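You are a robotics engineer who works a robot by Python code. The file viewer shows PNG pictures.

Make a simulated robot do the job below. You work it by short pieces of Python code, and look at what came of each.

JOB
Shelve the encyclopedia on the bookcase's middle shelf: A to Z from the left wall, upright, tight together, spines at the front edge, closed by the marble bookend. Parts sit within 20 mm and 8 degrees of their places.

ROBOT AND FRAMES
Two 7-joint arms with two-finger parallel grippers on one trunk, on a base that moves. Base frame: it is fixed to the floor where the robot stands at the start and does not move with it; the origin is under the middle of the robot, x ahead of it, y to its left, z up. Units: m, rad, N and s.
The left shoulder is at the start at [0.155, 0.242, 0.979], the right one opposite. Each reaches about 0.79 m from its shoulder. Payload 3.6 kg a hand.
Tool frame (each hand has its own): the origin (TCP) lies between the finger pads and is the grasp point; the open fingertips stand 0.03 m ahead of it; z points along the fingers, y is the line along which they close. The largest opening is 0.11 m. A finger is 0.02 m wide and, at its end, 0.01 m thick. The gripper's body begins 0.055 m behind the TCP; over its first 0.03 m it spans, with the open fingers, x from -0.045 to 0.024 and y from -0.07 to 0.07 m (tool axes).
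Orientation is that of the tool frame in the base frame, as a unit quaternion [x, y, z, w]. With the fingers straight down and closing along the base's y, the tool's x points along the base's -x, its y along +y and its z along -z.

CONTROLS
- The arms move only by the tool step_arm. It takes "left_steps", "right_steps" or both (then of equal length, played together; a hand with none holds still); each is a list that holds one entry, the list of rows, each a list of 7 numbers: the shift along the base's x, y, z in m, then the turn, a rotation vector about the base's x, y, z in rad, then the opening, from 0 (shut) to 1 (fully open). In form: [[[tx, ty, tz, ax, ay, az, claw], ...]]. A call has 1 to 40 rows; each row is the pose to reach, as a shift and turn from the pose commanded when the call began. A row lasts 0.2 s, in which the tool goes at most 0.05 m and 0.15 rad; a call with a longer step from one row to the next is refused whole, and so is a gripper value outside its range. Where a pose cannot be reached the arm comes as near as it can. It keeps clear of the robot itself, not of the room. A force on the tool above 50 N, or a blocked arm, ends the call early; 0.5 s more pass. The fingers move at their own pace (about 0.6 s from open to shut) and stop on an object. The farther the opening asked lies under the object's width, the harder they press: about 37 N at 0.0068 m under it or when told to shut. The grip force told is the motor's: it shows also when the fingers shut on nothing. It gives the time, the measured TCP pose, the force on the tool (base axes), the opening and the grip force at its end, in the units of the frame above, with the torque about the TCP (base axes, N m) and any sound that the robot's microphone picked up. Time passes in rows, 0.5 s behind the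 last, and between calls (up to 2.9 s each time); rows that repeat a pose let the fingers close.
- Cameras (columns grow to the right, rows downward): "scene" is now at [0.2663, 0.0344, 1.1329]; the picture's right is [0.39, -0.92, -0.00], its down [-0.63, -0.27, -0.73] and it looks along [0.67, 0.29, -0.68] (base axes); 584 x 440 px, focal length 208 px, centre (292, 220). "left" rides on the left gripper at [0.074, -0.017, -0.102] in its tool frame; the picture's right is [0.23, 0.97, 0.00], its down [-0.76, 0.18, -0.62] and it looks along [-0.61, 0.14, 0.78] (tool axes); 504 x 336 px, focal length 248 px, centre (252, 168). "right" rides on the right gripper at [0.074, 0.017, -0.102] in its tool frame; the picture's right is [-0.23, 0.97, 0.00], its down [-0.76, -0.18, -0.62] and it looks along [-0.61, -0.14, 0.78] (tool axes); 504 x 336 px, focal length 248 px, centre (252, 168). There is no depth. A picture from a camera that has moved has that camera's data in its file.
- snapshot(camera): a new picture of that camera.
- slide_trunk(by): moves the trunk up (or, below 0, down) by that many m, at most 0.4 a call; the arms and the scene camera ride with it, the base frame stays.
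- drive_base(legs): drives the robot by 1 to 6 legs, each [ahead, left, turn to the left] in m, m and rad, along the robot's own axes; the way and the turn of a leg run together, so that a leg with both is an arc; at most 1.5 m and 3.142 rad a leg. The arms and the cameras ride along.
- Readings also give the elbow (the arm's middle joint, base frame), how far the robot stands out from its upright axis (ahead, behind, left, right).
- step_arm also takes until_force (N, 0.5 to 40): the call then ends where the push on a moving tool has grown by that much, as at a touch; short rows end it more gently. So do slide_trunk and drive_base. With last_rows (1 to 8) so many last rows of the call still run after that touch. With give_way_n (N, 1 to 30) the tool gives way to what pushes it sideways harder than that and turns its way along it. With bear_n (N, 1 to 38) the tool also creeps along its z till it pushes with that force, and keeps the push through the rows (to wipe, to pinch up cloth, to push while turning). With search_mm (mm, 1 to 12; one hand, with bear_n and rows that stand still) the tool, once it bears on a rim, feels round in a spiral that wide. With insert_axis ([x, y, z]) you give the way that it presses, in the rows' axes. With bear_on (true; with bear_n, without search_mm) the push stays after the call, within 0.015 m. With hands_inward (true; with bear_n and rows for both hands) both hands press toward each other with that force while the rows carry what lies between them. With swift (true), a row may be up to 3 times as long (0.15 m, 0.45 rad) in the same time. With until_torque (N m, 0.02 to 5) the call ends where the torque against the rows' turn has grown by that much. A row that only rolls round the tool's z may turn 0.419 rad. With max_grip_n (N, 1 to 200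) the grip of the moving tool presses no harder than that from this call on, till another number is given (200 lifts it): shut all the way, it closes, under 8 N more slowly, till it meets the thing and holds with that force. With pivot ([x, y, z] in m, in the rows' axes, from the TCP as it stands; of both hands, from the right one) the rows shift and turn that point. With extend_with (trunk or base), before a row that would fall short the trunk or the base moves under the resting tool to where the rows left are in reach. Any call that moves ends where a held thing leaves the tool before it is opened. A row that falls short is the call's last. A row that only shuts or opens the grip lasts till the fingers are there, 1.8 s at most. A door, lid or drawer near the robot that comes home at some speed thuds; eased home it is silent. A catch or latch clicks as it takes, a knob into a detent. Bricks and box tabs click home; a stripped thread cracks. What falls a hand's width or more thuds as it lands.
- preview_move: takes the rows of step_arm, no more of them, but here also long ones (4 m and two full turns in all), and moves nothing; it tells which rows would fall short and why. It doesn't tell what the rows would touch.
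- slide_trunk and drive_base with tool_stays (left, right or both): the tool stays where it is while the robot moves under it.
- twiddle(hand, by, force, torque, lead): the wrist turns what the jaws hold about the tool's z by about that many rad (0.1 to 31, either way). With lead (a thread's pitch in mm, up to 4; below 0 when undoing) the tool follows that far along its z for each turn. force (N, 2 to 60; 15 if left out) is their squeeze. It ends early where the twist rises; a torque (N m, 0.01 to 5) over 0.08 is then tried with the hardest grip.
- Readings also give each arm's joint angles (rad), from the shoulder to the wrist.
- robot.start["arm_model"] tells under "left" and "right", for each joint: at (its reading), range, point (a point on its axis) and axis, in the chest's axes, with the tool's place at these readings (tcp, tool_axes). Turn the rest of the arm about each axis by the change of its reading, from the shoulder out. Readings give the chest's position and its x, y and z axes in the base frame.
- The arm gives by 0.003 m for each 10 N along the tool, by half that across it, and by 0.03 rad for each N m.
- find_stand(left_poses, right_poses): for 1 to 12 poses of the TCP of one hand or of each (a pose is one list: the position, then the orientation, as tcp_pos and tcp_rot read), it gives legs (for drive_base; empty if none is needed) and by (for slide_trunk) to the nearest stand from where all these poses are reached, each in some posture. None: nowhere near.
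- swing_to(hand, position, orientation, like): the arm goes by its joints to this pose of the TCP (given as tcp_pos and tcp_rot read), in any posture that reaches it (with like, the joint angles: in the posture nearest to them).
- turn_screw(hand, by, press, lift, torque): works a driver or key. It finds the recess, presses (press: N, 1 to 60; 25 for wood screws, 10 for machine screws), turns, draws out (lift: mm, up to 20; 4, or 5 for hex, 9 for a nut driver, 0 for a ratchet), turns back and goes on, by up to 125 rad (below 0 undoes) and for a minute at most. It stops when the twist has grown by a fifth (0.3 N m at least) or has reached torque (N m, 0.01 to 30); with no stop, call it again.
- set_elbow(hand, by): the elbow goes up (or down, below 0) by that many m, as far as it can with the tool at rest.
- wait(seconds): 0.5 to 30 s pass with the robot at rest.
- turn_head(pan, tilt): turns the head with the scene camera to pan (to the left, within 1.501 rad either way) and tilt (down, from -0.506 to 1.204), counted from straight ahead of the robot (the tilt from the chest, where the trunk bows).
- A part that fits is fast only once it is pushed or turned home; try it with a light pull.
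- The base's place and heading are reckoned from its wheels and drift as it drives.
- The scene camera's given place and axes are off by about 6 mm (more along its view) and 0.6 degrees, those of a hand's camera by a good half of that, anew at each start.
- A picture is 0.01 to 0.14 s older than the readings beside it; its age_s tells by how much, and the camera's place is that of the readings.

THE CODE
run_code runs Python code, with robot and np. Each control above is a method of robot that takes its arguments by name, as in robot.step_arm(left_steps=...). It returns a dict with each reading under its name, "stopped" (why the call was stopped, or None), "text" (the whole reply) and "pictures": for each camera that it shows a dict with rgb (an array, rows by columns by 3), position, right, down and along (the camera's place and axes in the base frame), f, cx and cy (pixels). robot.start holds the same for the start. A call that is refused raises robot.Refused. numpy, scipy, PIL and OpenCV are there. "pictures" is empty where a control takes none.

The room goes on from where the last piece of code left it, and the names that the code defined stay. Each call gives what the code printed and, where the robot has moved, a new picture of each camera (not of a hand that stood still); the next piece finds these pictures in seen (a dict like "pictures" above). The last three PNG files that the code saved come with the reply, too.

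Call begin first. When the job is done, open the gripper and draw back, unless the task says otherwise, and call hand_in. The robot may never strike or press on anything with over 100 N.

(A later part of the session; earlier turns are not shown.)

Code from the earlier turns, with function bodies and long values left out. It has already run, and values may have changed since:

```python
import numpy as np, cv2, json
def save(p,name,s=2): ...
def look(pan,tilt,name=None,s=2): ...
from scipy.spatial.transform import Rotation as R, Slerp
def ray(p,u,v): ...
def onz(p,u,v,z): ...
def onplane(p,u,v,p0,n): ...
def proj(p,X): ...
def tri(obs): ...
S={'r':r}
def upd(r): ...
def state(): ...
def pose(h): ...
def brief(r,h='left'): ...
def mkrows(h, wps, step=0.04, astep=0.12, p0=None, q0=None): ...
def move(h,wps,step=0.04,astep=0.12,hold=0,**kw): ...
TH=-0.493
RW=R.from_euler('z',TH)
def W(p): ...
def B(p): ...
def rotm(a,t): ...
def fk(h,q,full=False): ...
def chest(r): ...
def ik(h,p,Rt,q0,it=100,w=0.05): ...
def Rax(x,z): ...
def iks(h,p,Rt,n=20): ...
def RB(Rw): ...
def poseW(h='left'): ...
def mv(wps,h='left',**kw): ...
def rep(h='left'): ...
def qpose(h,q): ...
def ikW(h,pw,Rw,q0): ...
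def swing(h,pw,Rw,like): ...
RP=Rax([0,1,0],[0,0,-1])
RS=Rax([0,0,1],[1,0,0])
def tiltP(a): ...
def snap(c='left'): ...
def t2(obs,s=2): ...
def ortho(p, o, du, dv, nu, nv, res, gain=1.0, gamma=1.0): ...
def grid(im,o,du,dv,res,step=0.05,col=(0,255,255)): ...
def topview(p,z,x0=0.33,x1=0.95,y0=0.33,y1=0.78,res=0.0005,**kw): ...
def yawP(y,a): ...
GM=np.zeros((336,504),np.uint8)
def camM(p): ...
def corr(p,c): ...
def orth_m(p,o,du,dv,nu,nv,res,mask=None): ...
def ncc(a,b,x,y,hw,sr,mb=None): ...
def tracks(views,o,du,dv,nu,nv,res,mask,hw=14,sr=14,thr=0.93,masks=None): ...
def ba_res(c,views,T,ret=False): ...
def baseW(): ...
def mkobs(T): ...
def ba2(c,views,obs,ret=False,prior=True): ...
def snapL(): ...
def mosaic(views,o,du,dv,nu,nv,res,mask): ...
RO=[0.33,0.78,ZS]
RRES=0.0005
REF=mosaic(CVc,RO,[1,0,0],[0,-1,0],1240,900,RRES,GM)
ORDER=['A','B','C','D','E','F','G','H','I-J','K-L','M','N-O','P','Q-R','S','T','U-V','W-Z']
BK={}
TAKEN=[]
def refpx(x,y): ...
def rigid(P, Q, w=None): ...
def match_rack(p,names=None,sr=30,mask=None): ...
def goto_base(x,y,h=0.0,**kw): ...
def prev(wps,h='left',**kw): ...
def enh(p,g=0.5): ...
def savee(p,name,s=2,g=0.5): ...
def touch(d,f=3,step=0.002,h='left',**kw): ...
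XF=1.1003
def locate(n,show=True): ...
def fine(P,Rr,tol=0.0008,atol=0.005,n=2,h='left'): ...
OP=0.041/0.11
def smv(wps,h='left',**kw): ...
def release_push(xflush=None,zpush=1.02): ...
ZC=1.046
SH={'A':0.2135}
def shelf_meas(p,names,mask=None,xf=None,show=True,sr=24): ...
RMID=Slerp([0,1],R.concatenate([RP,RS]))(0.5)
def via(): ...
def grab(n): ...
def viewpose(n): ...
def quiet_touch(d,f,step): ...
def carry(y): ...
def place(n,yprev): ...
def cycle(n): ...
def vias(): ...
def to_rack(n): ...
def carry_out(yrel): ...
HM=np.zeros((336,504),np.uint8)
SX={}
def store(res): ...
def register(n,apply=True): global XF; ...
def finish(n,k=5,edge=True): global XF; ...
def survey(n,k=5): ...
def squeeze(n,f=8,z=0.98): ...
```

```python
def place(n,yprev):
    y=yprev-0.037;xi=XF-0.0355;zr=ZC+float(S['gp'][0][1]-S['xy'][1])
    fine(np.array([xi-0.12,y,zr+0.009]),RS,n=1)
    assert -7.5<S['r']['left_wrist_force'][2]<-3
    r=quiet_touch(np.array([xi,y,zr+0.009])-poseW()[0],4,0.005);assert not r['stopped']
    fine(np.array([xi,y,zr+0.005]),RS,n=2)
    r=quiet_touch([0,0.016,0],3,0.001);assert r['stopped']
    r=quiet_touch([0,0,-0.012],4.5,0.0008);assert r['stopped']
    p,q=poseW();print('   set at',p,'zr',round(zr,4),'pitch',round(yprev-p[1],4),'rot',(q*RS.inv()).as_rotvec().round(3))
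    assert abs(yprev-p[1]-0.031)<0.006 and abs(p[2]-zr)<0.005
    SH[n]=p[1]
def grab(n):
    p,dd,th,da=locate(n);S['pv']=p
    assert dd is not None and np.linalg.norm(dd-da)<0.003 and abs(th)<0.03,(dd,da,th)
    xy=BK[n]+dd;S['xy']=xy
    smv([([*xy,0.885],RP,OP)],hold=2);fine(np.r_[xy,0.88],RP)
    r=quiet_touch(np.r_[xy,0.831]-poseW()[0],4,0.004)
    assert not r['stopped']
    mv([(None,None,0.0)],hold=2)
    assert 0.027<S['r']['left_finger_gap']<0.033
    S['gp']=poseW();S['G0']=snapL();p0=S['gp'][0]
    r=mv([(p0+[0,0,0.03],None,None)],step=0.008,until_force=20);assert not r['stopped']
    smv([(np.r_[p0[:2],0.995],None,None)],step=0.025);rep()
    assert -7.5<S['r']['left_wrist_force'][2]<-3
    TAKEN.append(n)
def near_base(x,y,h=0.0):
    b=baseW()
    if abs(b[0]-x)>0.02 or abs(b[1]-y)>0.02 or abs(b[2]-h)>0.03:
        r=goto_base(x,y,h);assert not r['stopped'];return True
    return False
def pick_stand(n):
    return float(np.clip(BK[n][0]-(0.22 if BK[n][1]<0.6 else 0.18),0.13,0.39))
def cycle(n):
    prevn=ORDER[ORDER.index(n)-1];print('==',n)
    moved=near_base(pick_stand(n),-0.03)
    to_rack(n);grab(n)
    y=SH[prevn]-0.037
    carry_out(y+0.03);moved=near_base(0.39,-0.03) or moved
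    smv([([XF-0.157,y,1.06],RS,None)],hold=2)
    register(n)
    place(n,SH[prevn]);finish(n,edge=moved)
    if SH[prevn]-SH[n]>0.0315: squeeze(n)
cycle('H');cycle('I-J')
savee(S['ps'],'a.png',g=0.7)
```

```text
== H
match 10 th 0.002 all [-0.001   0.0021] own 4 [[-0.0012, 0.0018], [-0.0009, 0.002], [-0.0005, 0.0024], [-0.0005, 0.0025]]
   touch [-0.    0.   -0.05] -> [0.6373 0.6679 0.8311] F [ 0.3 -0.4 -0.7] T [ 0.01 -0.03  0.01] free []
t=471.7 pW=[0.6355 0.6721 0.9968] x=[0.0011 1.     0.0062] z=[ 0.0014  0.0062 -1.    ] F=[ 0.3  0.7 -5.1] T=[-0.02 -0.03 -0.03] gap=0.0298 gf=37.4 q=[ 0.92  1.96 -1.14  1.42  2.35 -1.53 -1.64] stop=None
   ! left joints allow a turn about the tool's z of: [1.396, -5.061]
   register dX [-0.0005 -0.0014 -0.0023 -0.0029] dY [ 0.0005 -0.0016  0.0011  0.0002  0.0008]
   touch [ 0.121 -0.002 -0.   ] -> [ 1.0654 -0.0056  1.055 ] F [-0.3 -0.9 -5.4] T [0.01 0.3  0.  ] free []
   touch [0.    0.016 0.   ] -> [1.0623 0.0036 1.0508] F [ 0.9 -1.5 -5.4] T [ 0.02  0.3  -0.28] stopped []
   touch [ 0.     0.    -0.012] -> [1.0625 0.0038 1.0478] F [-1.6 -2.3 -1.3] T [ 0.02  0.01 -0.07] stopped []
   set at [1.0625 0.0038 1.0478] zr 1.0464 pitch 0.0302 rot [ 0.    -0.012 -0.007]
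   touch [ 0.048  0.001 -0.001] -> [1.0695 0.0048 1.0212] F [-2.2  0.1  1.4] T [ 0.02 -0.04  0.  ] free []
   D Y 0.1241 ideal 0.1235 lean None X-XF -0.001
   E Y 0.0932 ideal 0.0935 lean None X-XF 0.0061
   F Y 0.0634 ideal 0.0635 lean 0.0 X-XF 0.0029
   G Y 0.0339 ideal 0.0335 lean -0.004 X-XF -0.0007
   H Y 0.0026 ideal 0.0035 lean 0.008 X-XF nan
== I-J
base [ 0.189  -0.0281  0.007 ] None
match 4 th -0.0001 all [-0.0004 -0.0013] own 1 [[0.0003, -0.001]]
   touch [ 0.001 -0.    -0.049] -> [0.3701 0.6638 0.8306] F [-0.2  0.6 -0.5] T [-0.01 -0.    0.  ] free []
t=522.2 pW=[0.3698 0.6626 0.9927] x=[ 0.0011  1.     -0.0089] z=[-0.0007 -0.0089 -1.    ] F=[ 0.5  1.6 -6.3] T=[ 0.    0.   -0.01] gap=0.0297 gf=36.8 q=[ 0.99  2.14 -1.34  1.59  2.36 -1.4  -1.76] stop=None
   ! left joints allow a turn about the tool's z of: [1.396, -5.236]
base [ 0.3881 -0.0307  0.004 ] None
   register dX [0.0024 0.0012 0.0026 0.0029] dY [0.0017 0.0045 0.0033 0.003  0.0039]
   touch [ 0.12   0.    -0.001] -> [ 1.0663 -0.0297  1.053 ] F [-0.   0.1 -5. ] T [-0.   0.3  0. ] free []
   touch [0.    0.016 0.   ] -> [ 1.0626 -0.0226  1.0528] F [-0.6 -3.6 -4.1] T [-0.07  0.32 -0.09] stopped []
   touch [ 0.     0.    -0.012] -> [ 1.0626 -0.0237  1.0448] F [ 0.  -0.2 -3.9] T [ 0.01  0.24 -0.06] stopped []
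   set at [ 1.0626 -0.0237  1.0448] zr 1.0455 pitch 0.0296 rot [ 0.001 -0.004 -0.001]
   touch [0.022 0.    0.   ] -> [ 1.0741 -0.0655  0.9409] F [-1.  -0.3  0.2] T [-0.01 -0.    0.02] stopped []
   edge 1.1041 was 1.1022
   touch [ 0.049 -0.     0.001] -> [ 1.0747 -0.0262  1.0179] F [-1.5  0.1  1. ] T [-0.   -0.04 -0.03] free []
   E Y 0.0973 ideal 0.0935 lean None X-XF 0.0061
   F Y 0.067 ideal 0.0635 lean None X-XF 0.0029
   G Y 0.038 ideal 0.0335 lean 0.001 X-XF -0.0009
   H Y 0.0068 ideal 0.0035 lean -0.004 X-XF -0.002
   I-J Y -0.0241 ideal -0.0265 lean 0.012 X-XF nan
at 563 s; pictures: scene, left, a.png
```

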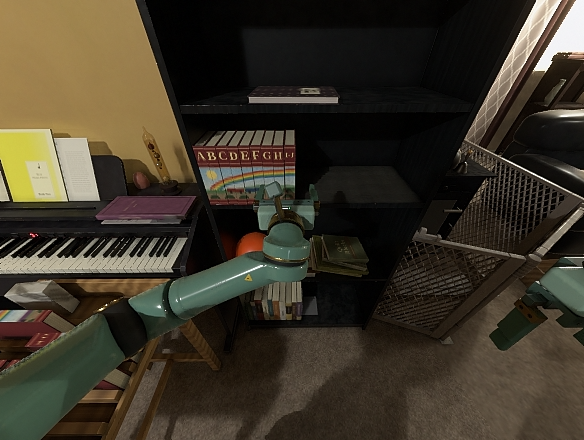

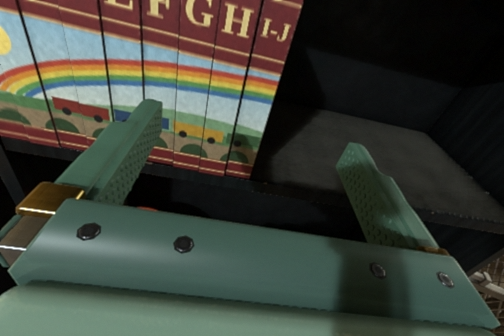

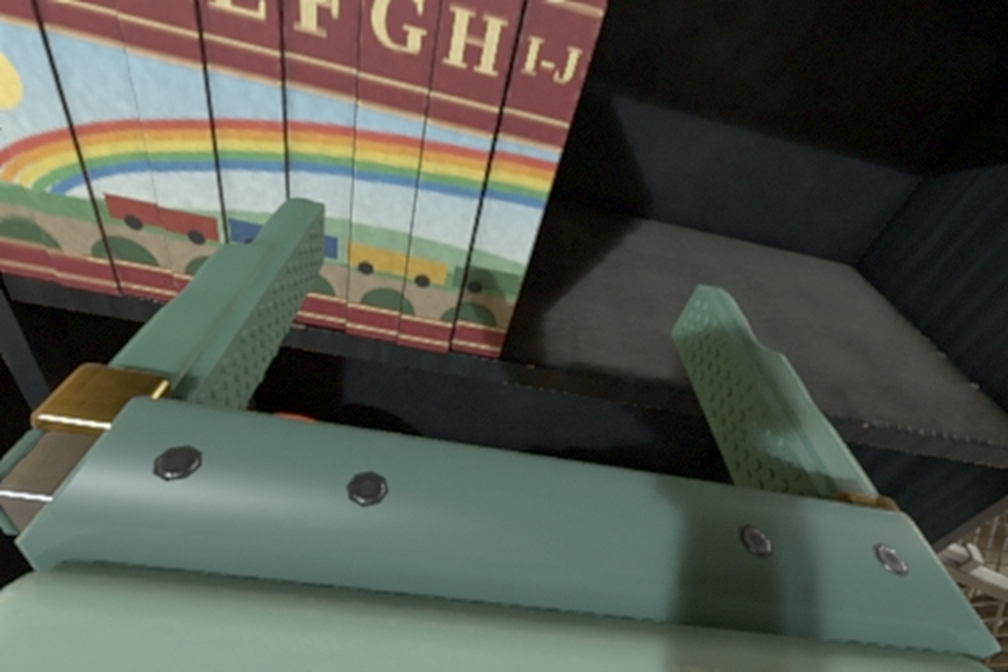

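```python
def goto_base(x,y,h=0.0,**kw):
    b=baseW();d=np.array([x,y])-b[:2];c,s=np.cos(b[2]),np.sin(b[2]);t=h-b[2]
    d=np.array([c*d[0]+s*d[1],-s*d[0]+c*d[1]])
    if abs(t)>1e-4:
        V=np.array([[np.sin(t),-(1-np.cos(t))],[1-np.cos(t),np.sin(t)]])/t;d=np.linalg.solve(V,d)
    r=upd(robot.drive_base(legs=[[float(d[0]),float(d[1]),float(t)]],**kw));print('base',baseW(),r['stopped'],[l for l in r['text'].split('\n') if any(w in l for w in ('bump','sound','crawl','thud'))]);return r
def place_stand(y):
    t=float(np.clip((y+0.03)/-0.30,0,1.1));return 0.39+0.03*t,-0.03-0.11*t,-0.35*t
def shelve(n):
    prevn=ORDER[ORDER.index(n)-1];y=SH[prevn]-0.037
    carry_out(0.0);near_base(*place_stand(y))
    smv([([XF-0.16,y,1.06],RS,None)],hold=2);rep()
    register(n)
    place(n,SH[prevn]);finish(n,edge=True)
    if SH[prevn]-SH[n]>0.0315: squeeze(n)
def cycle(n):
    print('==',n)
    near_base(pick_stand(n),-0.03)
    to_rack(n);grab(n);shelve(n)
cycle('K-L')
savee(S['ps'],'a.png',g=0.7)
```

```text
== K-L
base [ 0.1596 -0.0294 -0.003 ] None []
match 5 th 0.0062 all [ 0.0019 -0.0006] own 1 [[0.0018, -0.0009]]
   touch [ 0.001  0.001 -0.05 ] -> [0.3696 0.4645 0.8307] F [ 0.2 -1.  -1. ] T [ 0.    0.   -0.01] free []
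t=581.4 pW=[0.369  0.4628 0.9963] x=[ 0.      1.     -0.0027] z=[ 0.0007 -0.0027 -1.    ] F=[ 0.7  0.4 -5.2] T=[ 0.02 -0.01 -0.02] gap=0.0298 gf=37.1 q=[ 0.84  2.28 -1.13  2.35  2.11 -1.18 -1.12] stop=None
   ! left joints allow a turn about the tool's z of: [2.094, -4.712]
base [ 0.3831 -0.0407 -0.032 ] None []
t=593.4 pW=[ 0.9434 -0.0595  1.0597] x=[-0.0024 -0.0021  1.    ] z=[1.     0.003  0.0024] F=[-0.7  1.  -5.6] T=[ 0.02  0.34 -0.01] gap=0.0298 gf=36.9 q=[ 0.97  0.16 -1.21  1.86 -0.11 -1.77 -1.37] stop=None
   ! left joints allow a turn about the tool's z of: [3.142, -2.443]
   register dX [-0.0015  0.0008  0.0013  0.0015] dY [0.0034 0.0022 0.0012 0.0018 0.0018]
   touch [0.119 0.002 0.   ] -> [ 1.0703 -0.0585  1.0536] F [-0.  -0.1 -4.9] T [-0.04  0.32  0.03] free []
   touch [0.    0.016 0.   ] -> [ 1.069  -0.0515  1.0492] F [ 0.8 -1.2 -4.2] T [ 0.05  0.3  -0.08] stopped []
   touch [ 0.     0.    -0.012] -> [ 1.0697 -0.0514  1.043 ] F [-0.  -2.5 -0.4] T [-0.01  0.2  -0.07] stopped []
   set at [ 1.0697 -0.0514  1.043 ] zr 1.0444 pitch 0.029 rot [-0.002 -0.011 -0.003]
   touch [0.022 0.    0.   ] -> [ 1.0747 -0.0911  0.9402] F [-2.2  0.7 -1.1] T [-0.02  0.01  0.03] stopped []
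   edge 1.1047 was 1.1054
   touch [0.049 0.002 0.   ] -> [ 1.0752 -0.0512  1.0189] F [-1.   0.5 -1.4] T [-0.01  0.04  0.03] free []
   F Y 0.0678 ideal 0.0635 lean None X-XF 0.0029
   G Y 0.0387 ideal 0.0335 lean None X-XF -0.0009
   H Y 0.008 ideal 0.0035 lean 0.0 X-XF -0.0014
   I-J Y -0.0216 ideal -0.0265 lean -0.02 X-XF 0.0015
   K-L Y -0.0505 ideal -0.0565 lean -0.013 X-XF nan
at 622 s; pictures: scene, right, left, a.png
```

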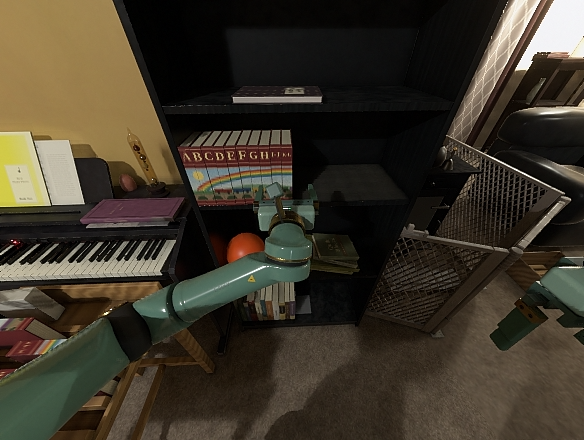

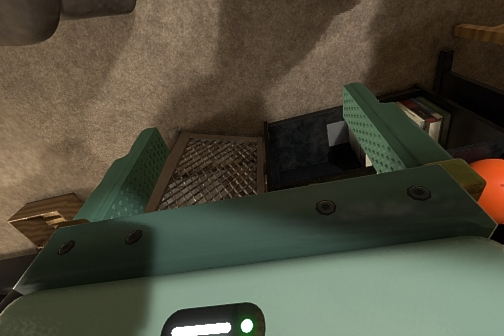

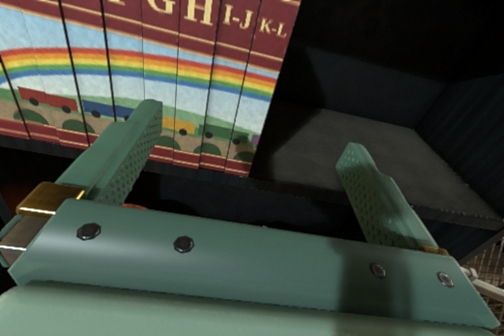

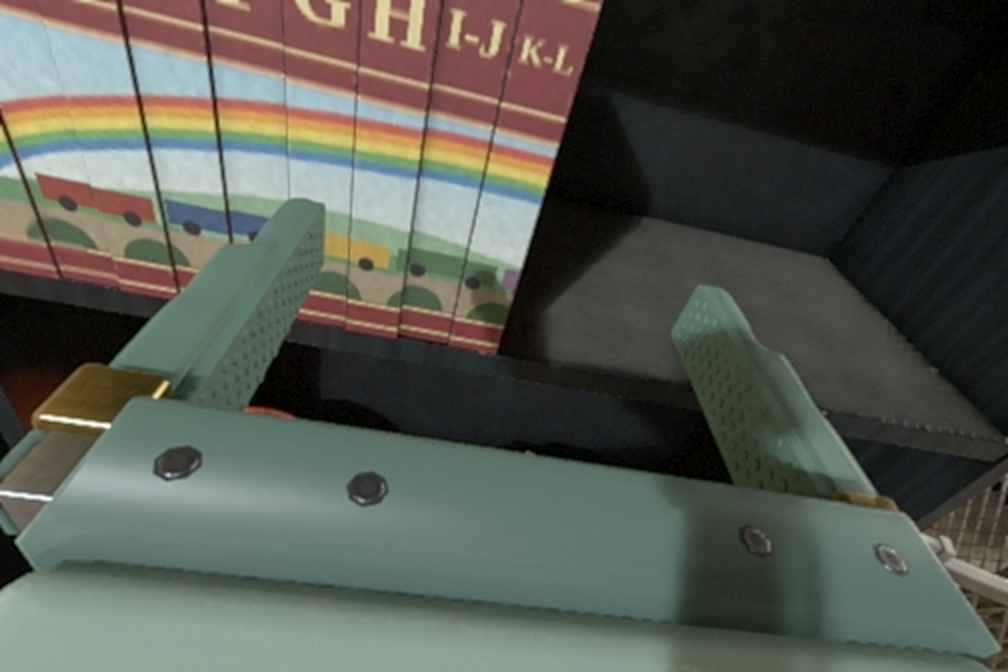

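```python
BKOFF=np.zeros(2)
def match_rack(p,names=None,sr=30,mask=None):
    im,m=orth_m(p,np.array(RO)+np.r_[BKOFF,0],[1,0,0],[0,-1,0],1240,900,RRES,GM if mask is None else mask)
    pad=80;imp=cv2.copyMakeBorder(im,pad,pad,pad,pad,0);mp=cv2.copyMakeBorder(m,pad,pad,pad,pad,0)
    out=[]
    for n in (names or [n for n in ORDER if n not in TAKEN]):
        for dy in (0.066,0.035,0.012,-0.02,-0.045,-0.065):
            x,y=BK[n]+[0,dy];u,v=map(lambda a:int(round(a)),refpx(x,y));hu,hv=27,32
            t=REF[v-hv:v+hv+1,u-hu:u+hu+1];s=imp[v+pad-hv-sr:v+pad+hv+sr+1,u+pad-hu-sr:u+pad+hu+sr+1]
            c=cv2.matchTemplate(s,t,cv2.TM_CCOEFF_NORMED);j,i=np.unravel_index(c.argmax(),c.shape)
            if i in(0,2*sr) or j in (0,2*sr) or c[j,i]<0.88: continue
            if mp[v+pad+j-sr-hv:v+pad+j-sr+hv+1,u+pad+i-sr-hu:u+pad+i-sr+hu+1].min()==0: continue
            dx=0.5*(c[j,i-1]-c[j,i+1])/(c[j,i-1]-2*c[j,i]+c[j,i+1]);dv=0.5*(c[j-1,i]-c[j+1,i])/(c[j-1,i]-2*c[j,i]+c[j+1,i])
            out.append((n,x,y,x+BKOFF[0]+(i-sr+dx)*RRES,y+BKOFF[1]-(j-sr+dv)*RRES,c[j,i]))
    return out
print('== M')
near_base(0.39,-0.03)
v1,v2,o=vias()
smv([(np.array([0.94,0.12,1.07])+o,RS,1.0)])
smv([(v2,RMID,1.0),(v1,RP,1.0),([0.715,0.665,0.98],tiltP(0.3),1.0)],step=0.045,astep=0.14,hold=2)
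goto_base(0.475,-0.03)
P,Rr=viewpose('M');smv([(P,Rr,1.0)],hold=2);rep()
p,dd,th,da=locate('M');save(p,'a.png');BE0=p
prev([([*BK['M'],0.885],RP,None),([*BK['M'],0.83],RP,None),([*BK['M'],1.03],RP,None)])
```

```text
== M
base [ 0.3947 -0.0279  0.003 ] None []
base [ 0.4725 -0.0306 -0.002 ] None []
t=632.3 pW=[0.8    0.6651 0.959 ] x=[0.0017 0.9548 0.2973] z=[-0.004   0.2973 -0.9548] F=[-1.4 -0.3 -0.1] T=[-0.01 -0.02  0.03] gap=0.1096 gf=0.1 q=[ 0.58  1.8  -0.83  1.52  1.88 -1.36 -1.29] stop=None
   ! left joints allow a turn about the tool's z of: [1.745, -5.061]
match 7 th 0.0085 all [-0.0024  0.0053] own 6 [[-0.0031, 0.005], [-0.0029, 0.005], [-0.0027, 0.0056], [-0.0024, 0.0053], [-0.0021, 0.0061], [-0.0018, 0.0057]]
11 every row is in reach
at 632 s; pictures: scene, right, left, a.png
```

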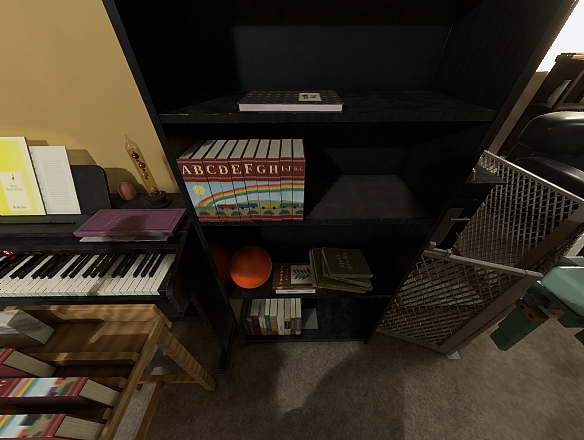

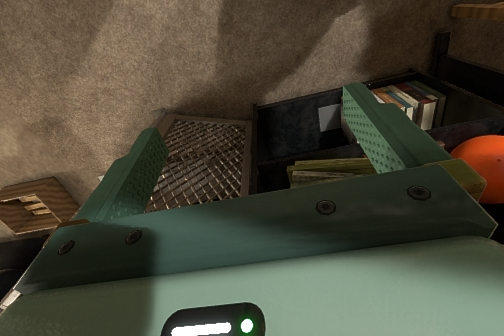

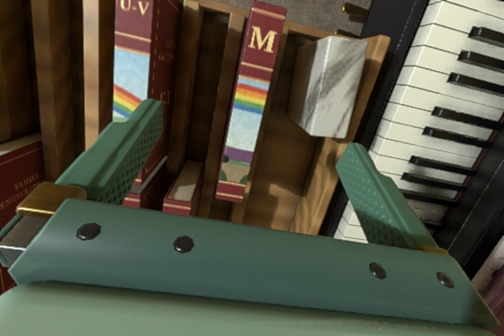

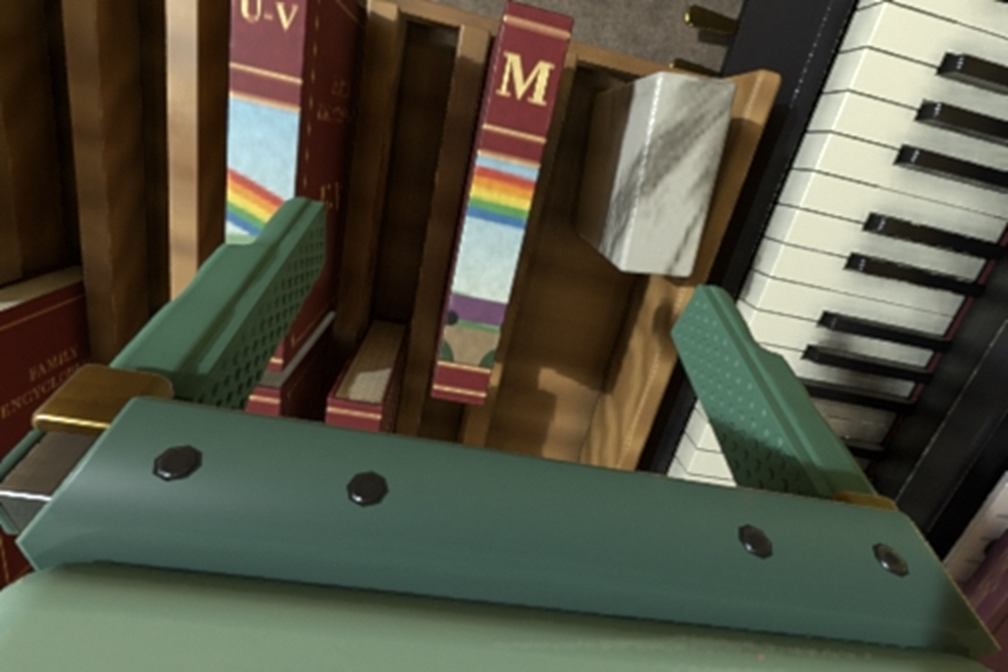

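```python
OFF=np.zeros(3)
def W(p): return RW.inv().apply(np.array(p,float)-OFF)
def B(p): return RW.apply(np.array(p,float))+OFF
def reframe(th,c,shift=(0,0)):
    # the room, seen in the present frame, is turned by th about c and shifted
    global RW,TH,OFF,XF
    c=np.r_[c,0.0];cb=B(c+np.r_[shift,0.0])
    ys={m:B([XF,SH[m],0]) for m in SH};xe=B([XF,min(SH.values()),0])
    TH+=th;RW=R.from_euler('z',TH);OFF=cb-RW.apply(c)
    XF=float(W(xe)[0])
    for m in SH: SH[m]=float(W(ys[m])[1])
    print('reframed: XF',round(XF,4),{m:round(SH[m],4) for m in list(SH)[-3:]})
reframe(0.009,[0.5,0.5])
grab('M')
smv([(poseW()[0]+[0,0,0.03],None,None)])
goto_base(0.39,-0.03)
shelve('M')
savee(S['ps'],'a.png',g=0.7)
```

```text
reframed: XF 1.0997 {'H': 0.0026, 'I-J': -0.0271, 'K-L': -0.056}
match 7 th -0.0002 all [-0.001   0.0026] own 6 [[-0.001, 0.0023], [-0.0011, 0.0024], [-0.0011, 0.003], [-0.001, 0.0026], [-0.0009, 0.0034], [-0.0009, 0.0031]]
   touch [-0.    -0.001 -0.049] -> [0.8    0.6697 0.8303] F [-0.2 -0.7  1.2] T [-0.01  0.01  0.01] free []
t=642.2 pW=[0.799  0.6696 0.9965] x=[0.0029 1.     0.0024] z=[-0.0079  0.0024 -1.    ] F=[ 0.3 -0.4 -5.5] T=[ 0.01 -0.01 -0.01] gap=0.0299 gf=37.4 q=[ 0.65  1.72 -0.69  1.22  2.29 -1.74 -1.47] stop=None
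   ! left joints allow a turn about the tool's z of: [1.571, -4.887]
base [ 0.3915 -0.0299 -0.003 ] None []
base [ 0.3888 -0.0567 -0.073 ] None []
t=655.1 pW=[ 0.9376 -0.0955  1.0582] x=[-0.0038  0.0034  1.    ] z=[ 1.     -0.0032  0.0038] F=[ 0.   0.1 -6.2] T=[-0.    0.34  0.02] gap=0.0299 gf=36.9 q=[ 0.92  0.13 -1.2   1.88 -0.14 -1.84 -1.37] stop=None
   ! left joints allow a turn about the tool's z of: [3.142, -2.269]
   register dX [0.0033 0.0035 0.0029 0.0024] dY [0.0028 0.0017 0.0017 0.0025 0.0015]
   touch [ 0.119  0.001 -0.   ] -> [ 1.0678 -0.0894  1.0556] F [-1.   0.  -5.8] T [-0.01  0.32 -0.02] free []
   touch [0.    0.016 0.   ] -> [ 1.0672 -0.0846  1.0527] F [ 0.5 -2.6 -5.9] T [ 0.05  0.31 -0.27] stopped []
   touch [ 0.     0.    -0.012] -> [ 1.0667 -0.0847  1.0484] F [ 0.5 -2.2 -4.3] T [-0.05  0.24 -0.21] stopped []
   set at [ 1.0667 -0.0847  1.0484] zr 1.0474 pitch 0.0305 rot [-0.    -0.004 -0.009]
   touch [0.022 0.    0.   ] -> [ 1.0687 -0.1272  0.9413] F [-1.6 -0.3 -0.8] T [-0.01  0.04  0.  ] stopped []
   edge 1.0987 was 1.1026
   touch [ 0.049 -0.001  0.001] -> [ 1.0674 -0.0854  1.0205] F [-2.4  0.5 -0.4] T [-0.01  0.05  0.01] free []
   G Y 0.0346 ideal 0.0335 lean None X-XF -0.0009
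   H Y 0.0045 ideal 0.0035 lean None X-XF -0.0014
   I-J Y -0.0253 ideal -0.0265 lean -0.011 X-XF 0.0036
   K-L Y -0.0536 ideal -0.0565 lean -0.001 X-XF -0.0005
   M Y -0.0868 ideal -0.0865 lean 0.007 X-XF -0.0011
   touch [ 0.089 -0.001  0.   ] -> [ 1.1424 -0.1275  0.9791] F [-0.8 -0.4 -0.3] T [ 0.01 -0.02 -0.03] free []
   touch [0.    0.022 0.   ] -> [ 1.1402 -0.1137  0.9789] F [ 0.2 -3.3 -0.9] T [ 0.01 -0.02  0.04] stopped []
   G Y 0.0356 ideal 0.0335 lean None X-XF -0.0009
   H Y 0.0052 ideal 0.0035 lean None X-XF -0.0014
   I-J Y -0.0245 ideal -0.0265 lean -0.014 X-XF 0.0018
   K-L Y -0.0527 ideal -0.0565 lean -0.001 X-XF -0.0026
   M Y -0.0847 ideal -0.0865 lean 0.008 X-XF -0.0035
at 696 s; pictures: scene, right, left, a.png
```

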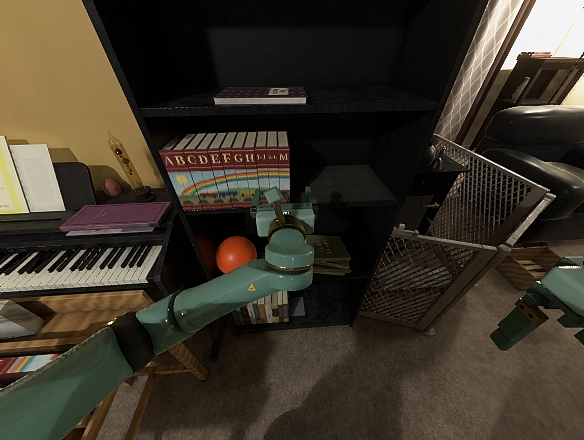

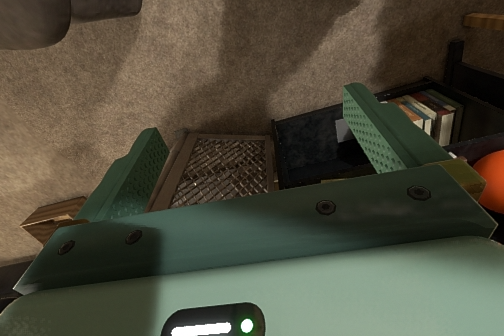

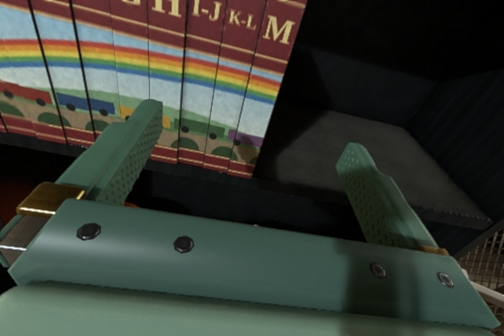

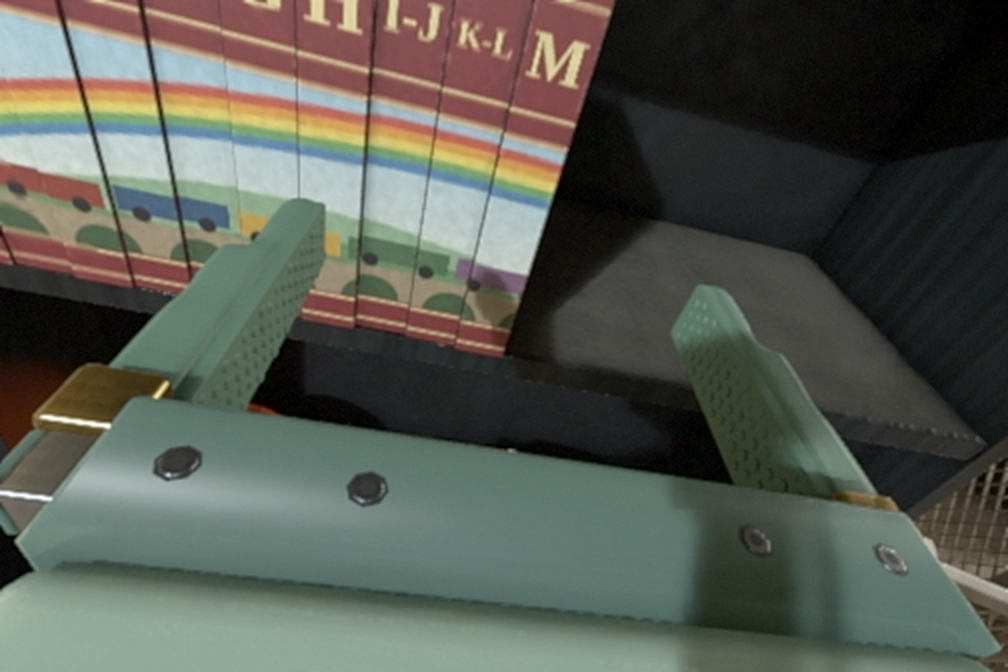

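```python
_reg=register
def register(n):
    global XF
    dx,dy=_reg(n);XF-=0.002;return dx,dy
cycle('N-O');cycle('P')
savee(S['ps'],'a.png',g=0.7)
```

```text
== N-O
base [ 0.394 -0.027  0.002] None []
match 10 th -0.0055 all [-0.0004  0.0029] own 5 [[-0.0004, 0.0027], [-0.0007, 0.0028], [-0.0006, 0.0029], [-0.001, 0.0032], [-0.0017, 0.0028]]
   touch [ 0.     0.    -0.049] -> [0.7483 0.4704 0.8328] F [-0.1  0.8 -0.1] T [0.01 0.   0.06] free []
t=712.8 pW=[0.749  0.4664 0.9927] x=[0.0029 1.     0.0034] z=[ 0.0021  0.0034 -1.    ] F=[ 0.6 -0.1 -4.9] T=[0.02 0.04 0.02] gap=0.03 gf=37.0 q=[ 0.47  1.84 -0.52  2.    2.18 -1.55 -0.82] stop=None
   ! left joints allow a turn about the tool's z of: [2.269, -4.712]
base [ 0.4051 -0.0673 -0.107 ] None []
t=724.0 pW=[ 0.939  -0.1232  1.0577] x=[-0.0021  0.0024  1.    ] z=[1.     0.0012 0.002 ] F=[ 0.7 -0.2 -5.2] T=[-0.01  0.31  0.  ] gap=0.03 gf=37.0 q=[ 0.93  0.1  -1.22  1.86 -0.13 -1.91 -1.33] stop=None
   ! left joints allow a turn about the tool's z of: [3.142, -2.443]
   register dX [-0.0005 -0.0007 -0.002  -0.0027 -0.0038] dY [-0.0014 -0.0008  0.0001 -0.001   0.0003]
   touch [ 0.121  0.001 -0.001] -> [ 1.0587 -0.1195  1.0552] F [ 0.3 -0.4 -6.3] T [-0.04  0.37  0.04] free []
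   touch [0.    0.016 0.   ] -> [ 1.0585 -0.1152  1.0511] F [-0.3 -0.3 -5. ] T [-0.01  0.26 -0.21] stopped []
   touch [ 0.     0.    -0.012] -> [ 1.06   -0.1155  1.0479] F [-0.4 -1.8 -1. ] T [-0.02  0.14 -0.19] stopped []
   set at [ 1.06   -0.1155  1.0479] zr 1.0467 pitch 0.031 rot [ 0.001 -0.01  -0.   ]
   touch [0.022 0.    0.   ] -> [ 1.0687 -0.1563  0.9389] F [-1.5  0.6  0.3] T [0.   0.03 0.  ] stopped []
   edge 1.0987 was 1.094
   touch [0.051 0.004 0.   ] -> [ 1.0731 -0.116   1.0188] F [-2.7 -1.8  0.1] T [ 0.01  0.01 -0.02] free []
   H Y 0.005 ideal 0.0035 lean None X-XF -0.0014
   I-J Y -0.0255 ideal -0.0265 lean None X-XF 0.0018
   K-L Y -0.0534 ideal -0.0565 lean -0.001 X-XF -0.0026
   M Y -0.0849 ideal -0.0865 lean 0.007 X-XF -0.0029
   N-O Y -0.115 ideal -0.1165 lean -0.007 X-XF nan
== P
base [ 0.2395 -0.0279  0.    ] None []
match 14 th 0.0014 all [-0.0001  0.0034] own 6 [[-0.0001, 0.0028], [0.0003, 0.0033], [-0.0001, 0.0033], [-0.0022, 0.0032], [-0.0019, 0.0034], [-0.0025, 0.0032]]
   touch [ 0.002  0.001 -0.049] -> [0.4243 0.67   0.8299] F [-0.3  0.5  0.5] T [ 0.02 -0.    0.  ] free []
t=770.3 pW=[0.4244 0.6704 0.9944] x=[ 0.0046  1.     -0.0034] z=[-0.0021 -0.0034 -1.    ] F=[ 1.1 -0.3 -5.3] T=[-0.   -0.02  0.01] gap=0.0299 gf=37.2 q=[ 0.99  2.12 -1.33  1.56  2.36 -1.42 -1.76] stop=None
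   ! left joints allow a turn about the tool's z of: [1.396, -5.236]
base [ 0.4018 -0.0728 -0.139 ] None []
t=782.4 pW=[ 0.9392 -0.1536  1.0605] x=[-0.001   0.0041  1.    ] z=[ 1.    -0.006  0.001] F=[ 0.6  0.1 -5.8] T=[ 0.02  0.31 -0.02] gap=0.0299 gf=37.0 q=[ 0.9   0.07 -1.18  1.84 -0.17 -1.9  -1.37] stop=None
   ! left joints allow a turn about the tool's z of: [3.142, -2.094]
   register dX [0.0024 0.0013 0.001  0.0016] dY [0.0029 0.0042 0.0023 0.003 ]
   touch [ 0.121 -0.001  0.001] -> [ 1.0633 -0.1476  1.0561] F [-0.3  0.5 -4.8] T [0.01 0.35 0.02] free []
   touch [0.    0.016 0.   ] -> [ 1.0636 -0.1429  1.0511] F [-0.4 -0.5 -4.8] T [-0.01  0.33 -0.07] stopped []
   touch [ 0.     0.    -0.012] -> [ 1.0638 -0.142   1.0481] F [-0.9 -2.7 -4.1] T [-0.    0.24 -0.11] stopped []
   set at [ 1.0638 -0.142   1.0481] zr 1.0472 pitch 0.03 rot [ 0.001 -0.003 -0.007]
   touch [0.022 0.    0.   ] -> [ 1.0693 -0.1826  0.9413] F [-2.2  0.5 -0.3] T [ 0.02 -0.02  0.01] stopped []
   edge 1.0993 was 1.098
   touch [ 0.05  -0.     0.001] -> [ 1.0689 -0.1418  1.0214] F [-2.8 -0.5  1.1] T [-0.03  0.01 -0.03] free []
   I-J Y -0.0228 ideal -0.0265 lean None X-XF 0.0018
   K-L Y -0.0503 ideal -0.0565 lean None X-XF -0.0026
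   M Y -0.0818 ideal -0.0865 lean 0.0 X-XF -0.0015
   N-O Y -0.1123 ideal -0.1165 lean -0.007 X-XF 0.0056
   P Y -0.1399 ideal -0.1465 lean -0.02 X-XF -0.0
at 809 s; pictures: scene, right, left, a.png
```

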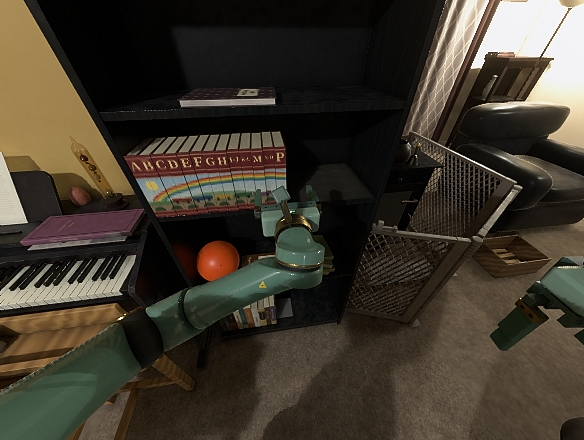

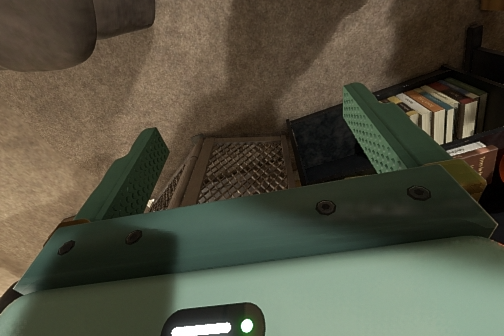

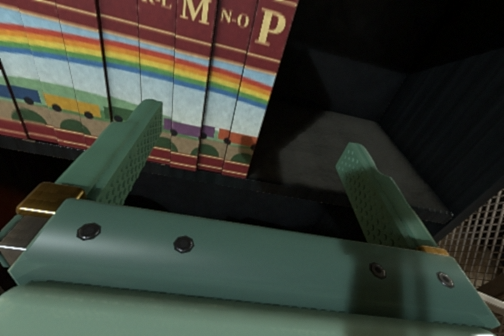

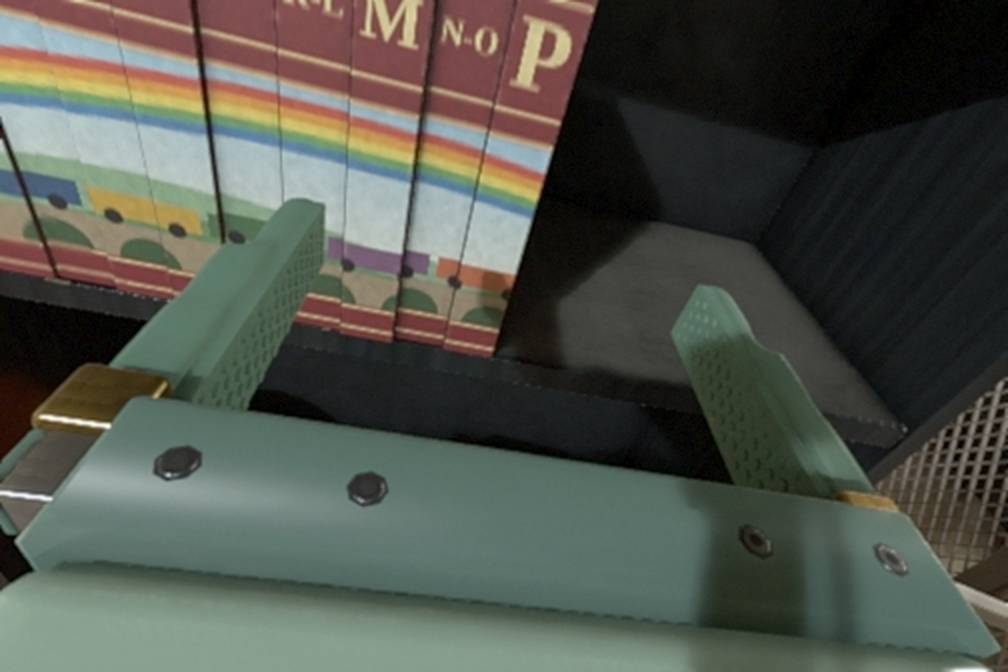

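```python
def ylast(n):
    i=ORDER.index(n);e=[SH[ORDER[i-k]]-0.03*(k-1) for k in (1,2,3)]
    return min(e[0],float(np.median(e)))
def shelve(n):
    y=ylast(n)-0.037
    carry_out(0.0);near_base(*place_stand(y))
    smv([([XF-0.16,y,1.06],RS,None)],hold=2);rep()
    register(n)
    place(n,ylast(n));finish(n,edge=True)
    if ylast(n)-SH[n]>0.0315: squeeze(n)
cycle('Q-R');cycle('S')
savee(S['ps'],'a.png',g=0.7)
```

```text
== Q-R
base [ 0.3906 -0.0311 -0.002 ] None []
match 7 th 0.0059 all [-0.0014  0.0041] own 5 [[-0.0015, 0.0041], [-0.0034, 0.0042], [-0.0033, 0.0044], [-0.001, 0.0036], [-0.0014, 0.0045]]
   touch [ 0.001  0.001 -0.049] -> [0.6901 0.4717 0.8343] F [ 0.6 -0.5  0.1] T [-0.04  0.01 -0.02] free []
t=826.7 pW=[0.6921 0.4714 0.9931] x=[-0.0088  1.      0.0045] z=[ 0.0003  0.0045 -1.    ] F=[ 0.3 -0.3 -5.6] T=[-0.02 -0.03 -0.03] gap=0.0299 gf=36.9 q=[ 0.66  1.99 -0.82  2.11  2.15 -1.38 -0.94] stop=None
   ! left joints allow a turn about the tool's z of: [2.094, -4.712]
base [ 0.404  -0.0809 -0.172 ] None []
t=836.6 pW=[ 0.9386 -0.1786  1.0601] x=[-0.     -0.0058  1.    ] z=[1.     0.0012 0.    ] F=[-0.3 -0.1 -5.3] T=[-0.03  0.35 -0.01] gap=0.0299 gf=36.7 q=[ 0.94  0.06 -1.22  1.82 -0.11 -1.99 -1.3 ] stop=None
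   ! left joints allow a turn about the tool's z of: [3.142, -2.443]
   register dX [-0.0011 -0.0013 -0.0024 -0.0022 -0.0036] dY [ 0.0007 -0.0019 -0.001   0.0002  0.0001]
   touch [0.12  0.001 0.001] -> [ 1.0609 -0.1784  1.0574] F [ 0.  -0.2 -5.6] T [-0.    0.34 -0.01] free []
   touch [0.    0.016 0.   ] -> [ 1.0575 -0.172   1.0532] F [ 1.  -1.6 -4.7] T [-0.02  0.34 -0.07] stopped []
   touch [ 0.     0.    -0.012] -> [ 1.0574 -0.1722  1.0477] F [-0.8 -1.2 -1.1] T [ 0.03  0.03 -0.15] stopped []
   set at [ 1.0574 -0.1722  1.0477] zr 1.047 pitch 0.0305 rot [-0.001 -0.009 -0.005]
   touch [0.022 0.    0.   ] -> [ 1.0688 -0.2126  0.9402] F [-1.4  1.4 -0.2] T [ 0.01 -0.01  0.05] stopped []
   edge 1.0988 was 1.0949
   touch [ 0.048 -0.001 -0.   ] -> [ 1.0721 -0.1734  1.0175] F [-2.   0.9  1. ] T [ 0.04 -0.04  0.01] free []
   K-L Y -0.0524 ideal -0.0565 lean None X-XF -0.0026
   M Y -0.0829 ideal -0.0865 lean None X-XF -0.0015
   N-O Y -0.1142 ideal -0.1165 lean -0.007 X-XF 0.0071
   P Y -0.1415 ideal -0.1465 lean -0.002 X-XF 0.0017
   Q-R Y -0.1758 ideal -0.1765 lean -0.001 X-XF 0.0057
   touch [ 0.09  -0.     0.001] -> [ 1.1372 -0.2128  0.9804] F [-0.2 -0.5  0.5] T [-0.01  0.04  0.02] free []
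   touch [0.    0.022 0.   ] -> [ 1.139  -0.2014  0.9799] F [ 2.5 -3.9  0.2] T [-0.    0.   -0.01] stopped []
   K-L Y -0.0507 ideal -0.0565 lean None X-XF -0.0026
   M Y -0.0813 ideal -0.0865 lean None X-XF -0.0015
   N-O Y -0.1128 ideal -0.1165 lean -0.002 X-XF 0.0033
   P Y -0.1407 ideal -0.1465 lean -0.024 X-XF -0.0018
   Q-R Y -0.1728 ideal -0.1765 lean 0.002 X-XF 0.0016
== S
base [ 0.2997 -0.0308  0.    ] None []
match 9 th 0.0003 all [-0.0014  0.0049] own 6 [[-0.001, 0.0038], [-0.0012, 0.0044], [-0.002, 0.0049], [-0.0014, 0.0049], [-0.0012, 0.0049], [-0.0012, 0.0051]]
   touch [ 0.001  0.    -0.05 ] -> [0.4767 0.6731 0.8292] F [ 0.3 -0.5  0.1] T [-0.01  0.01  0.02] free []
t=898.1 pW=[0.4778 0.6729 0.9961] x=[-0.0026  1.     -0.0017] z=[-0.001  -0.0017 -1.    ] F=[-0.8  0.6 -4.7] T=[ 0.02 -0.    0.04] gap=0.0298 gf=37.1 q=[ 1.01  2.12 -1.34  1.52  2.38 -1.44 -1.78] stop=None
   ! left joints allow a turn about the tool's z of: [1.396, -5.236]
base [ 0.4006 -0.0998 -0.216 ] None []
t=909.6 pW=[ 0.9392 -0.2107  1.0612] x=[ 0.0034 -0.0021  1.    ] z=[ 1.     -0.0046 -0.0034] F=[ 0.3 -0.3 -5.8] T=[ 0.    0.29 -0.04] gap=0.0298 gf=36.8 q=[ 0.89  0.04 -1.14  1.81 -0.19 -1.94 -1.38] stop=None
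   ! left joints allow a turn about the tool's z of: [3.142, -2.094]
   register dX [ 0.001  -0.      0.0026  0.0019  0.0023] dY [-0.0007 -0.0004  0.002   0.0015  0.0009]
   touch [ 0.12  -0.002  0.   ] -> [ 1.0646 -0.2085  1.0558] F [-0.3 -0.  -4.9] T [-0.02  0.32 -0.04] free []
   touch [0.    0.016 0.   ] -> [ 1.0622 -0.2014  1.0553] F [-0.5 -2.6 -3.7] T [ 0.06  0.27 -0.1 ] stopped []
   touch [ 0.     0.    -0.012] -> [ 1.0621 -0.201   1.0498] F [-0.9 -0.6 -0.9] T [ 0.06  0.27 -0.03] stopped []
   set at [ 1.0621 -0.201   1.0498] zr 1.0487 pitch 0.0297 rot [ 0.     0.    -0.005]
   touch [0.022 0.    0.   ] -> [ 1.0699 -0.2419  0.9387] F [-1.9  0.8 -1.3] T [0.02 0.02 0.07] stopped []
   edge 1.0999 was 1.0992
   touch [ 0.05   0.    -0.001] -> [ 1.0695 -0.1999  1.0218] F [-1.2 -0.2  1.1] T [0.04 0.01 0.  ] free []
   M Y -0.078 ideal -0.0865 lean None X-XF -0.0015
   N-O Y -0.1112 ideal -0.1165 lean None X-XF 0.0033
   P Y -0.138 ideal -0.1465 lean -0.018 X-XF -0.0017
   Q-R Y -0.1711 ideal -0.1765 lean -0.008 X-XF 0.0023
   S Y -0.2004 ideal -0.2065 lean -0.002 X-XF -0.0011
at 939 s; pictures: scene, right, left, a.png
```

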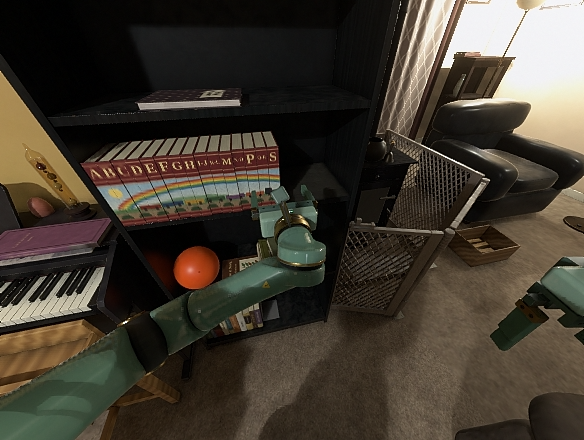

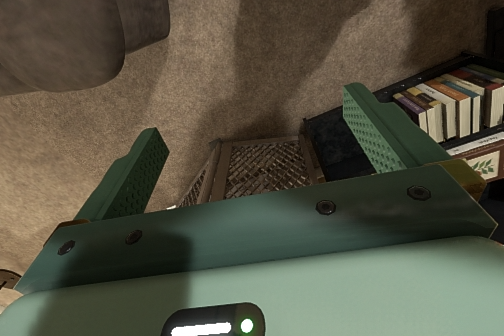

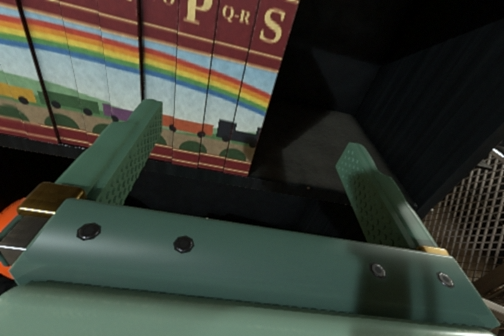

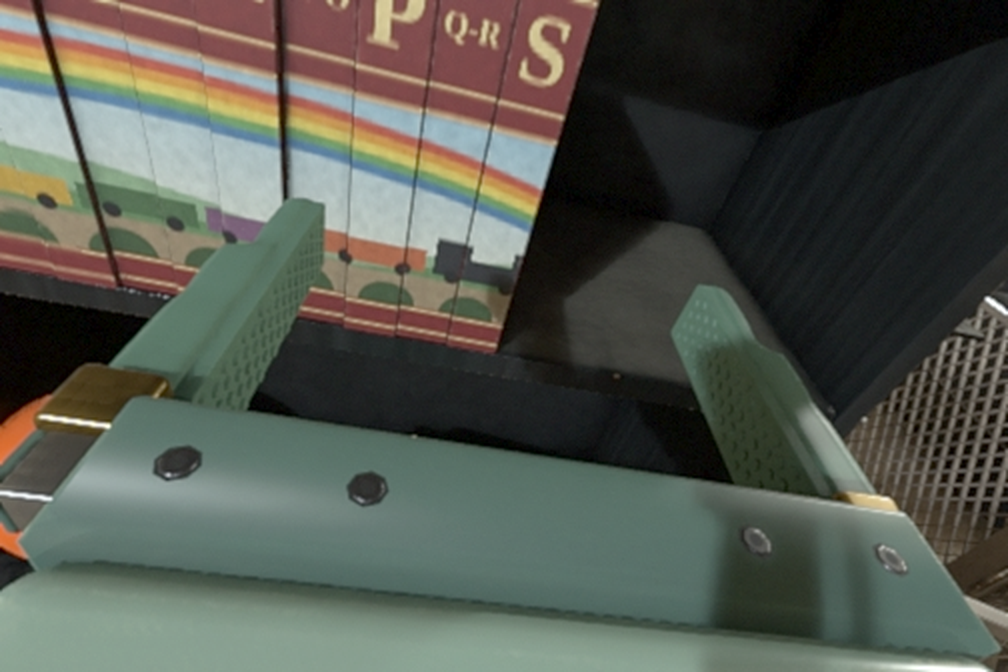

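```python
BKOFF=np.array([-0.001,0.005])
cycle('T');cycle('U-V')
savee(S['ps'],'a.png',g=0.7)
```

```text
== T
base [ 0.2082 -0.0342  0.001 ] None []
match 5 th 0.0103 all [-0.0037  0.0028] own 4 [[-0.0042, 0.0037], [-0.0037, 0.0028], [-0.0034, 0.0025], [-0.0033, 0.0018]]
   touch [-0.001  0.001 -0.047] -> [0.4173 0.4665 0.8326] F [-1.2 -0.4  0. ] T [-0.02  0.01 -0.05] free []
t=956.4 pW=[0.418  0.4676 0.9961] x=[-0.0026  1.     -0.0004] z=[ 0.0045 -0.0004 -1.    ] F=[-0.3 -0.4 -5.9] T=[-0.04 -0.04  0.03] gap=0.0298 gf=37.2 q=[ 0.86  2.3  -1.16  2.34  2.11 -1.18 -1.15] stop=None
   ! left joints allow a turn about the tool's z of: [2.094, -4.712]
base [ 0.4014 -0.0994 -0.238 ] None []
t=968.8 pW=[ 0.9391 -0.237   1.0619] x=[-0.001   0.0041  1.    ] z=[ 1.     -0.0032  0.001 ] F=[ 0.4  0.2 -4.7] T=[-0.03  0.32 -0.01] gap=0.0298 gf=37.0 q=[ 0.97  0.02 -1.2   1.74 -0.1  -2.03 -1.25] stop=None
   ! left joints allow a turn about the tool's z of: [2.967, -2.443]
   register dX [-0.0038 -0.001  -0.0019 -0.0014 -0.0019] dY [-0.0016  0.003   0.001   0.0023  0.0017]
   touch [ 0.121 -0.    -0.   ] -> [ 1.0623 -0.2358  1.0491] F [-0.2 -0.8 -5.1] T [-0.02  0.36  0.  ] free []
   touch [0.    0.016 0.   ] -> [ 1.0587 -0.2277  1.0487] F [ 0.2 -2.9 -5.8] T [ 0.08  0.39 -0.12] stopped []
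   touch [ 0.     0.    -0.012] -> [ 1.0594 -0.2287  1.0433] F [ 0.4 -1.6 -3.1] T [0.04 0.26 0.  ] stopped []
   set at [ 1.0594 -0.2287  1.0433] zr 1.0434 pitch 0.03 rot [-0.    -0.01   0.001]
   touch [0.022 0.    0.   ] -> [ 1.0679 -0.2682  0.9377] F [-0.9  0.1  0.3] T [ 0.04 -0.01  0.01] stopped []
   edge 1.0979 was 1.096
   touch [ 0.048  0.001 -0.003] -> [ 1.0691 -0.2264  1.0197] F [-2.2  0.2  1.5] T [-0.01 -0.13 -0.02] free []
   N-O Y -0.1088 ideal -0.1165 lean None X-XF 0.0033
   P Y -0.136 ideal -0.1465 lean None X-XF -0.0017
   Q-R Y -0.1684 ideal -0.1765 lean -0.01 X-XF 0.0015
   S Y -0.1972 ideal -0.2065 lean 0.002 X-XF -0.0018
   T Y -0.227 ideal -0.2365 lean -0.006 X-XF -0.0026
== U-V
base [ 0.3861 -0.0331 -0.007 ] None []
match 6 th 0.0125 all [-0.0112  0.0057] own 6 [[-0.0121, 0.0053], [-0.0117, 0.0051], [-0.0115, 0.0057], [-0.0109, 0.0057], [-0.0107, 0.0057], [-0.0105, 0.0057]]
   touch [ 0.001  0.001 -0.048] -> [0.6819 0.67   0.8296] F [-0.6  0.3 -1.1] T [-0.02 -0.    0.02] free []
t=1017.3 pW=[0.6821 0.6741 0.9954] x=[-0.0026  1.     -0.0021] z=[ 0.0034 -0.0021 -1.    ] F=[-0.2 -0.3 -5.6] T=[-0.02  0.06 -0.01] gap=0.0298 gf=36.6 q=[ 0.67  1.84 -0.88  1.3   2.36 -1.58 -1.6 ] stop=None
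   ! left joints allow a turn about the tool's z of: [1.396, -4.887]
base [ 0.42   -0.1123 -0.27  ] None []
t=1028.1 pW=[ 0.9391 -0.2669  1.0615] x=[0.0007 0.0031 1.    ] z=[ 1.     -0.0015 -0.0007] F=[-0.6 -0.6 -5.3] T=[-0.01  0.33  0.02] gap=0.0298 gf=37.0 q=[ 0.88 -0.04 -1.14  1.73 -0.22 -2.01 -1.33] stop=None
   ! left joints allow a turn about the tool's z of: [3.142, -1.92]
   register dX [-0.0005 -0.0012  0.0001 -0.0006 -0.0008] dY [-0.0013 -0.0028 -0.0016 -0.0027 -0.002 ]
   touch [ 0.119 -0.002  0.001] -> [ 1.058  -0.2656  1.0526] F [-0.1 -0.5 -4.8] T [0.01 0.35 0.03] free []
   touch [0.    0.016 0.   ] -> [ 1.0602 -0.2596  1.0517] F [ 1.1 -2.3 -5. ] T [ 0.09  0.3  -0.1 ] stopped []
   touch [ 0.     0.    -0.012] -> [ 1.0594 -0.2593  1.0453] F [-1.3 -2.3 -0.8] T [ 0.02  0.14 -0.1 ] stopped []
   set at [ 1.0594 -0.2593  1.0453] zr 1.045 pitch 0.0301 rot [ 0.001 -0.01  -0.003]
   touch [0.022 0.    0.   ] -> [ 1.069  -0.3026  0.9392] F [-1.9 -0.4 -0.8] T [ 0.   -0.   -0.02] stopped []
   edge 1.099 was 1.0953
   touch [ 0.05   0.    -0.001] -> [ 1.0681 -0.2572  1.0202] F [-1.2 -0.3  0.6] T [-0.01 -0.07 -0.02] free []
   P Y -0.1375 ideal -0.1465 lean None X-XF -0.0017
   Q-R Y -0.1713 ideal -0.1765 lean None X-XF 0.0015
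   S Y -0.1998 ideal -0.2065 lean 0.002 X-XF 0.0014
   T Y -0.2291 ideal -0.2365 lean -0.003 X-XF 0.0008
   U-V Y -0.2606 ideal -0.2665 lean 0.01 X-XF nan
at 1057 s; pictures: scene, right, left, a.png
```

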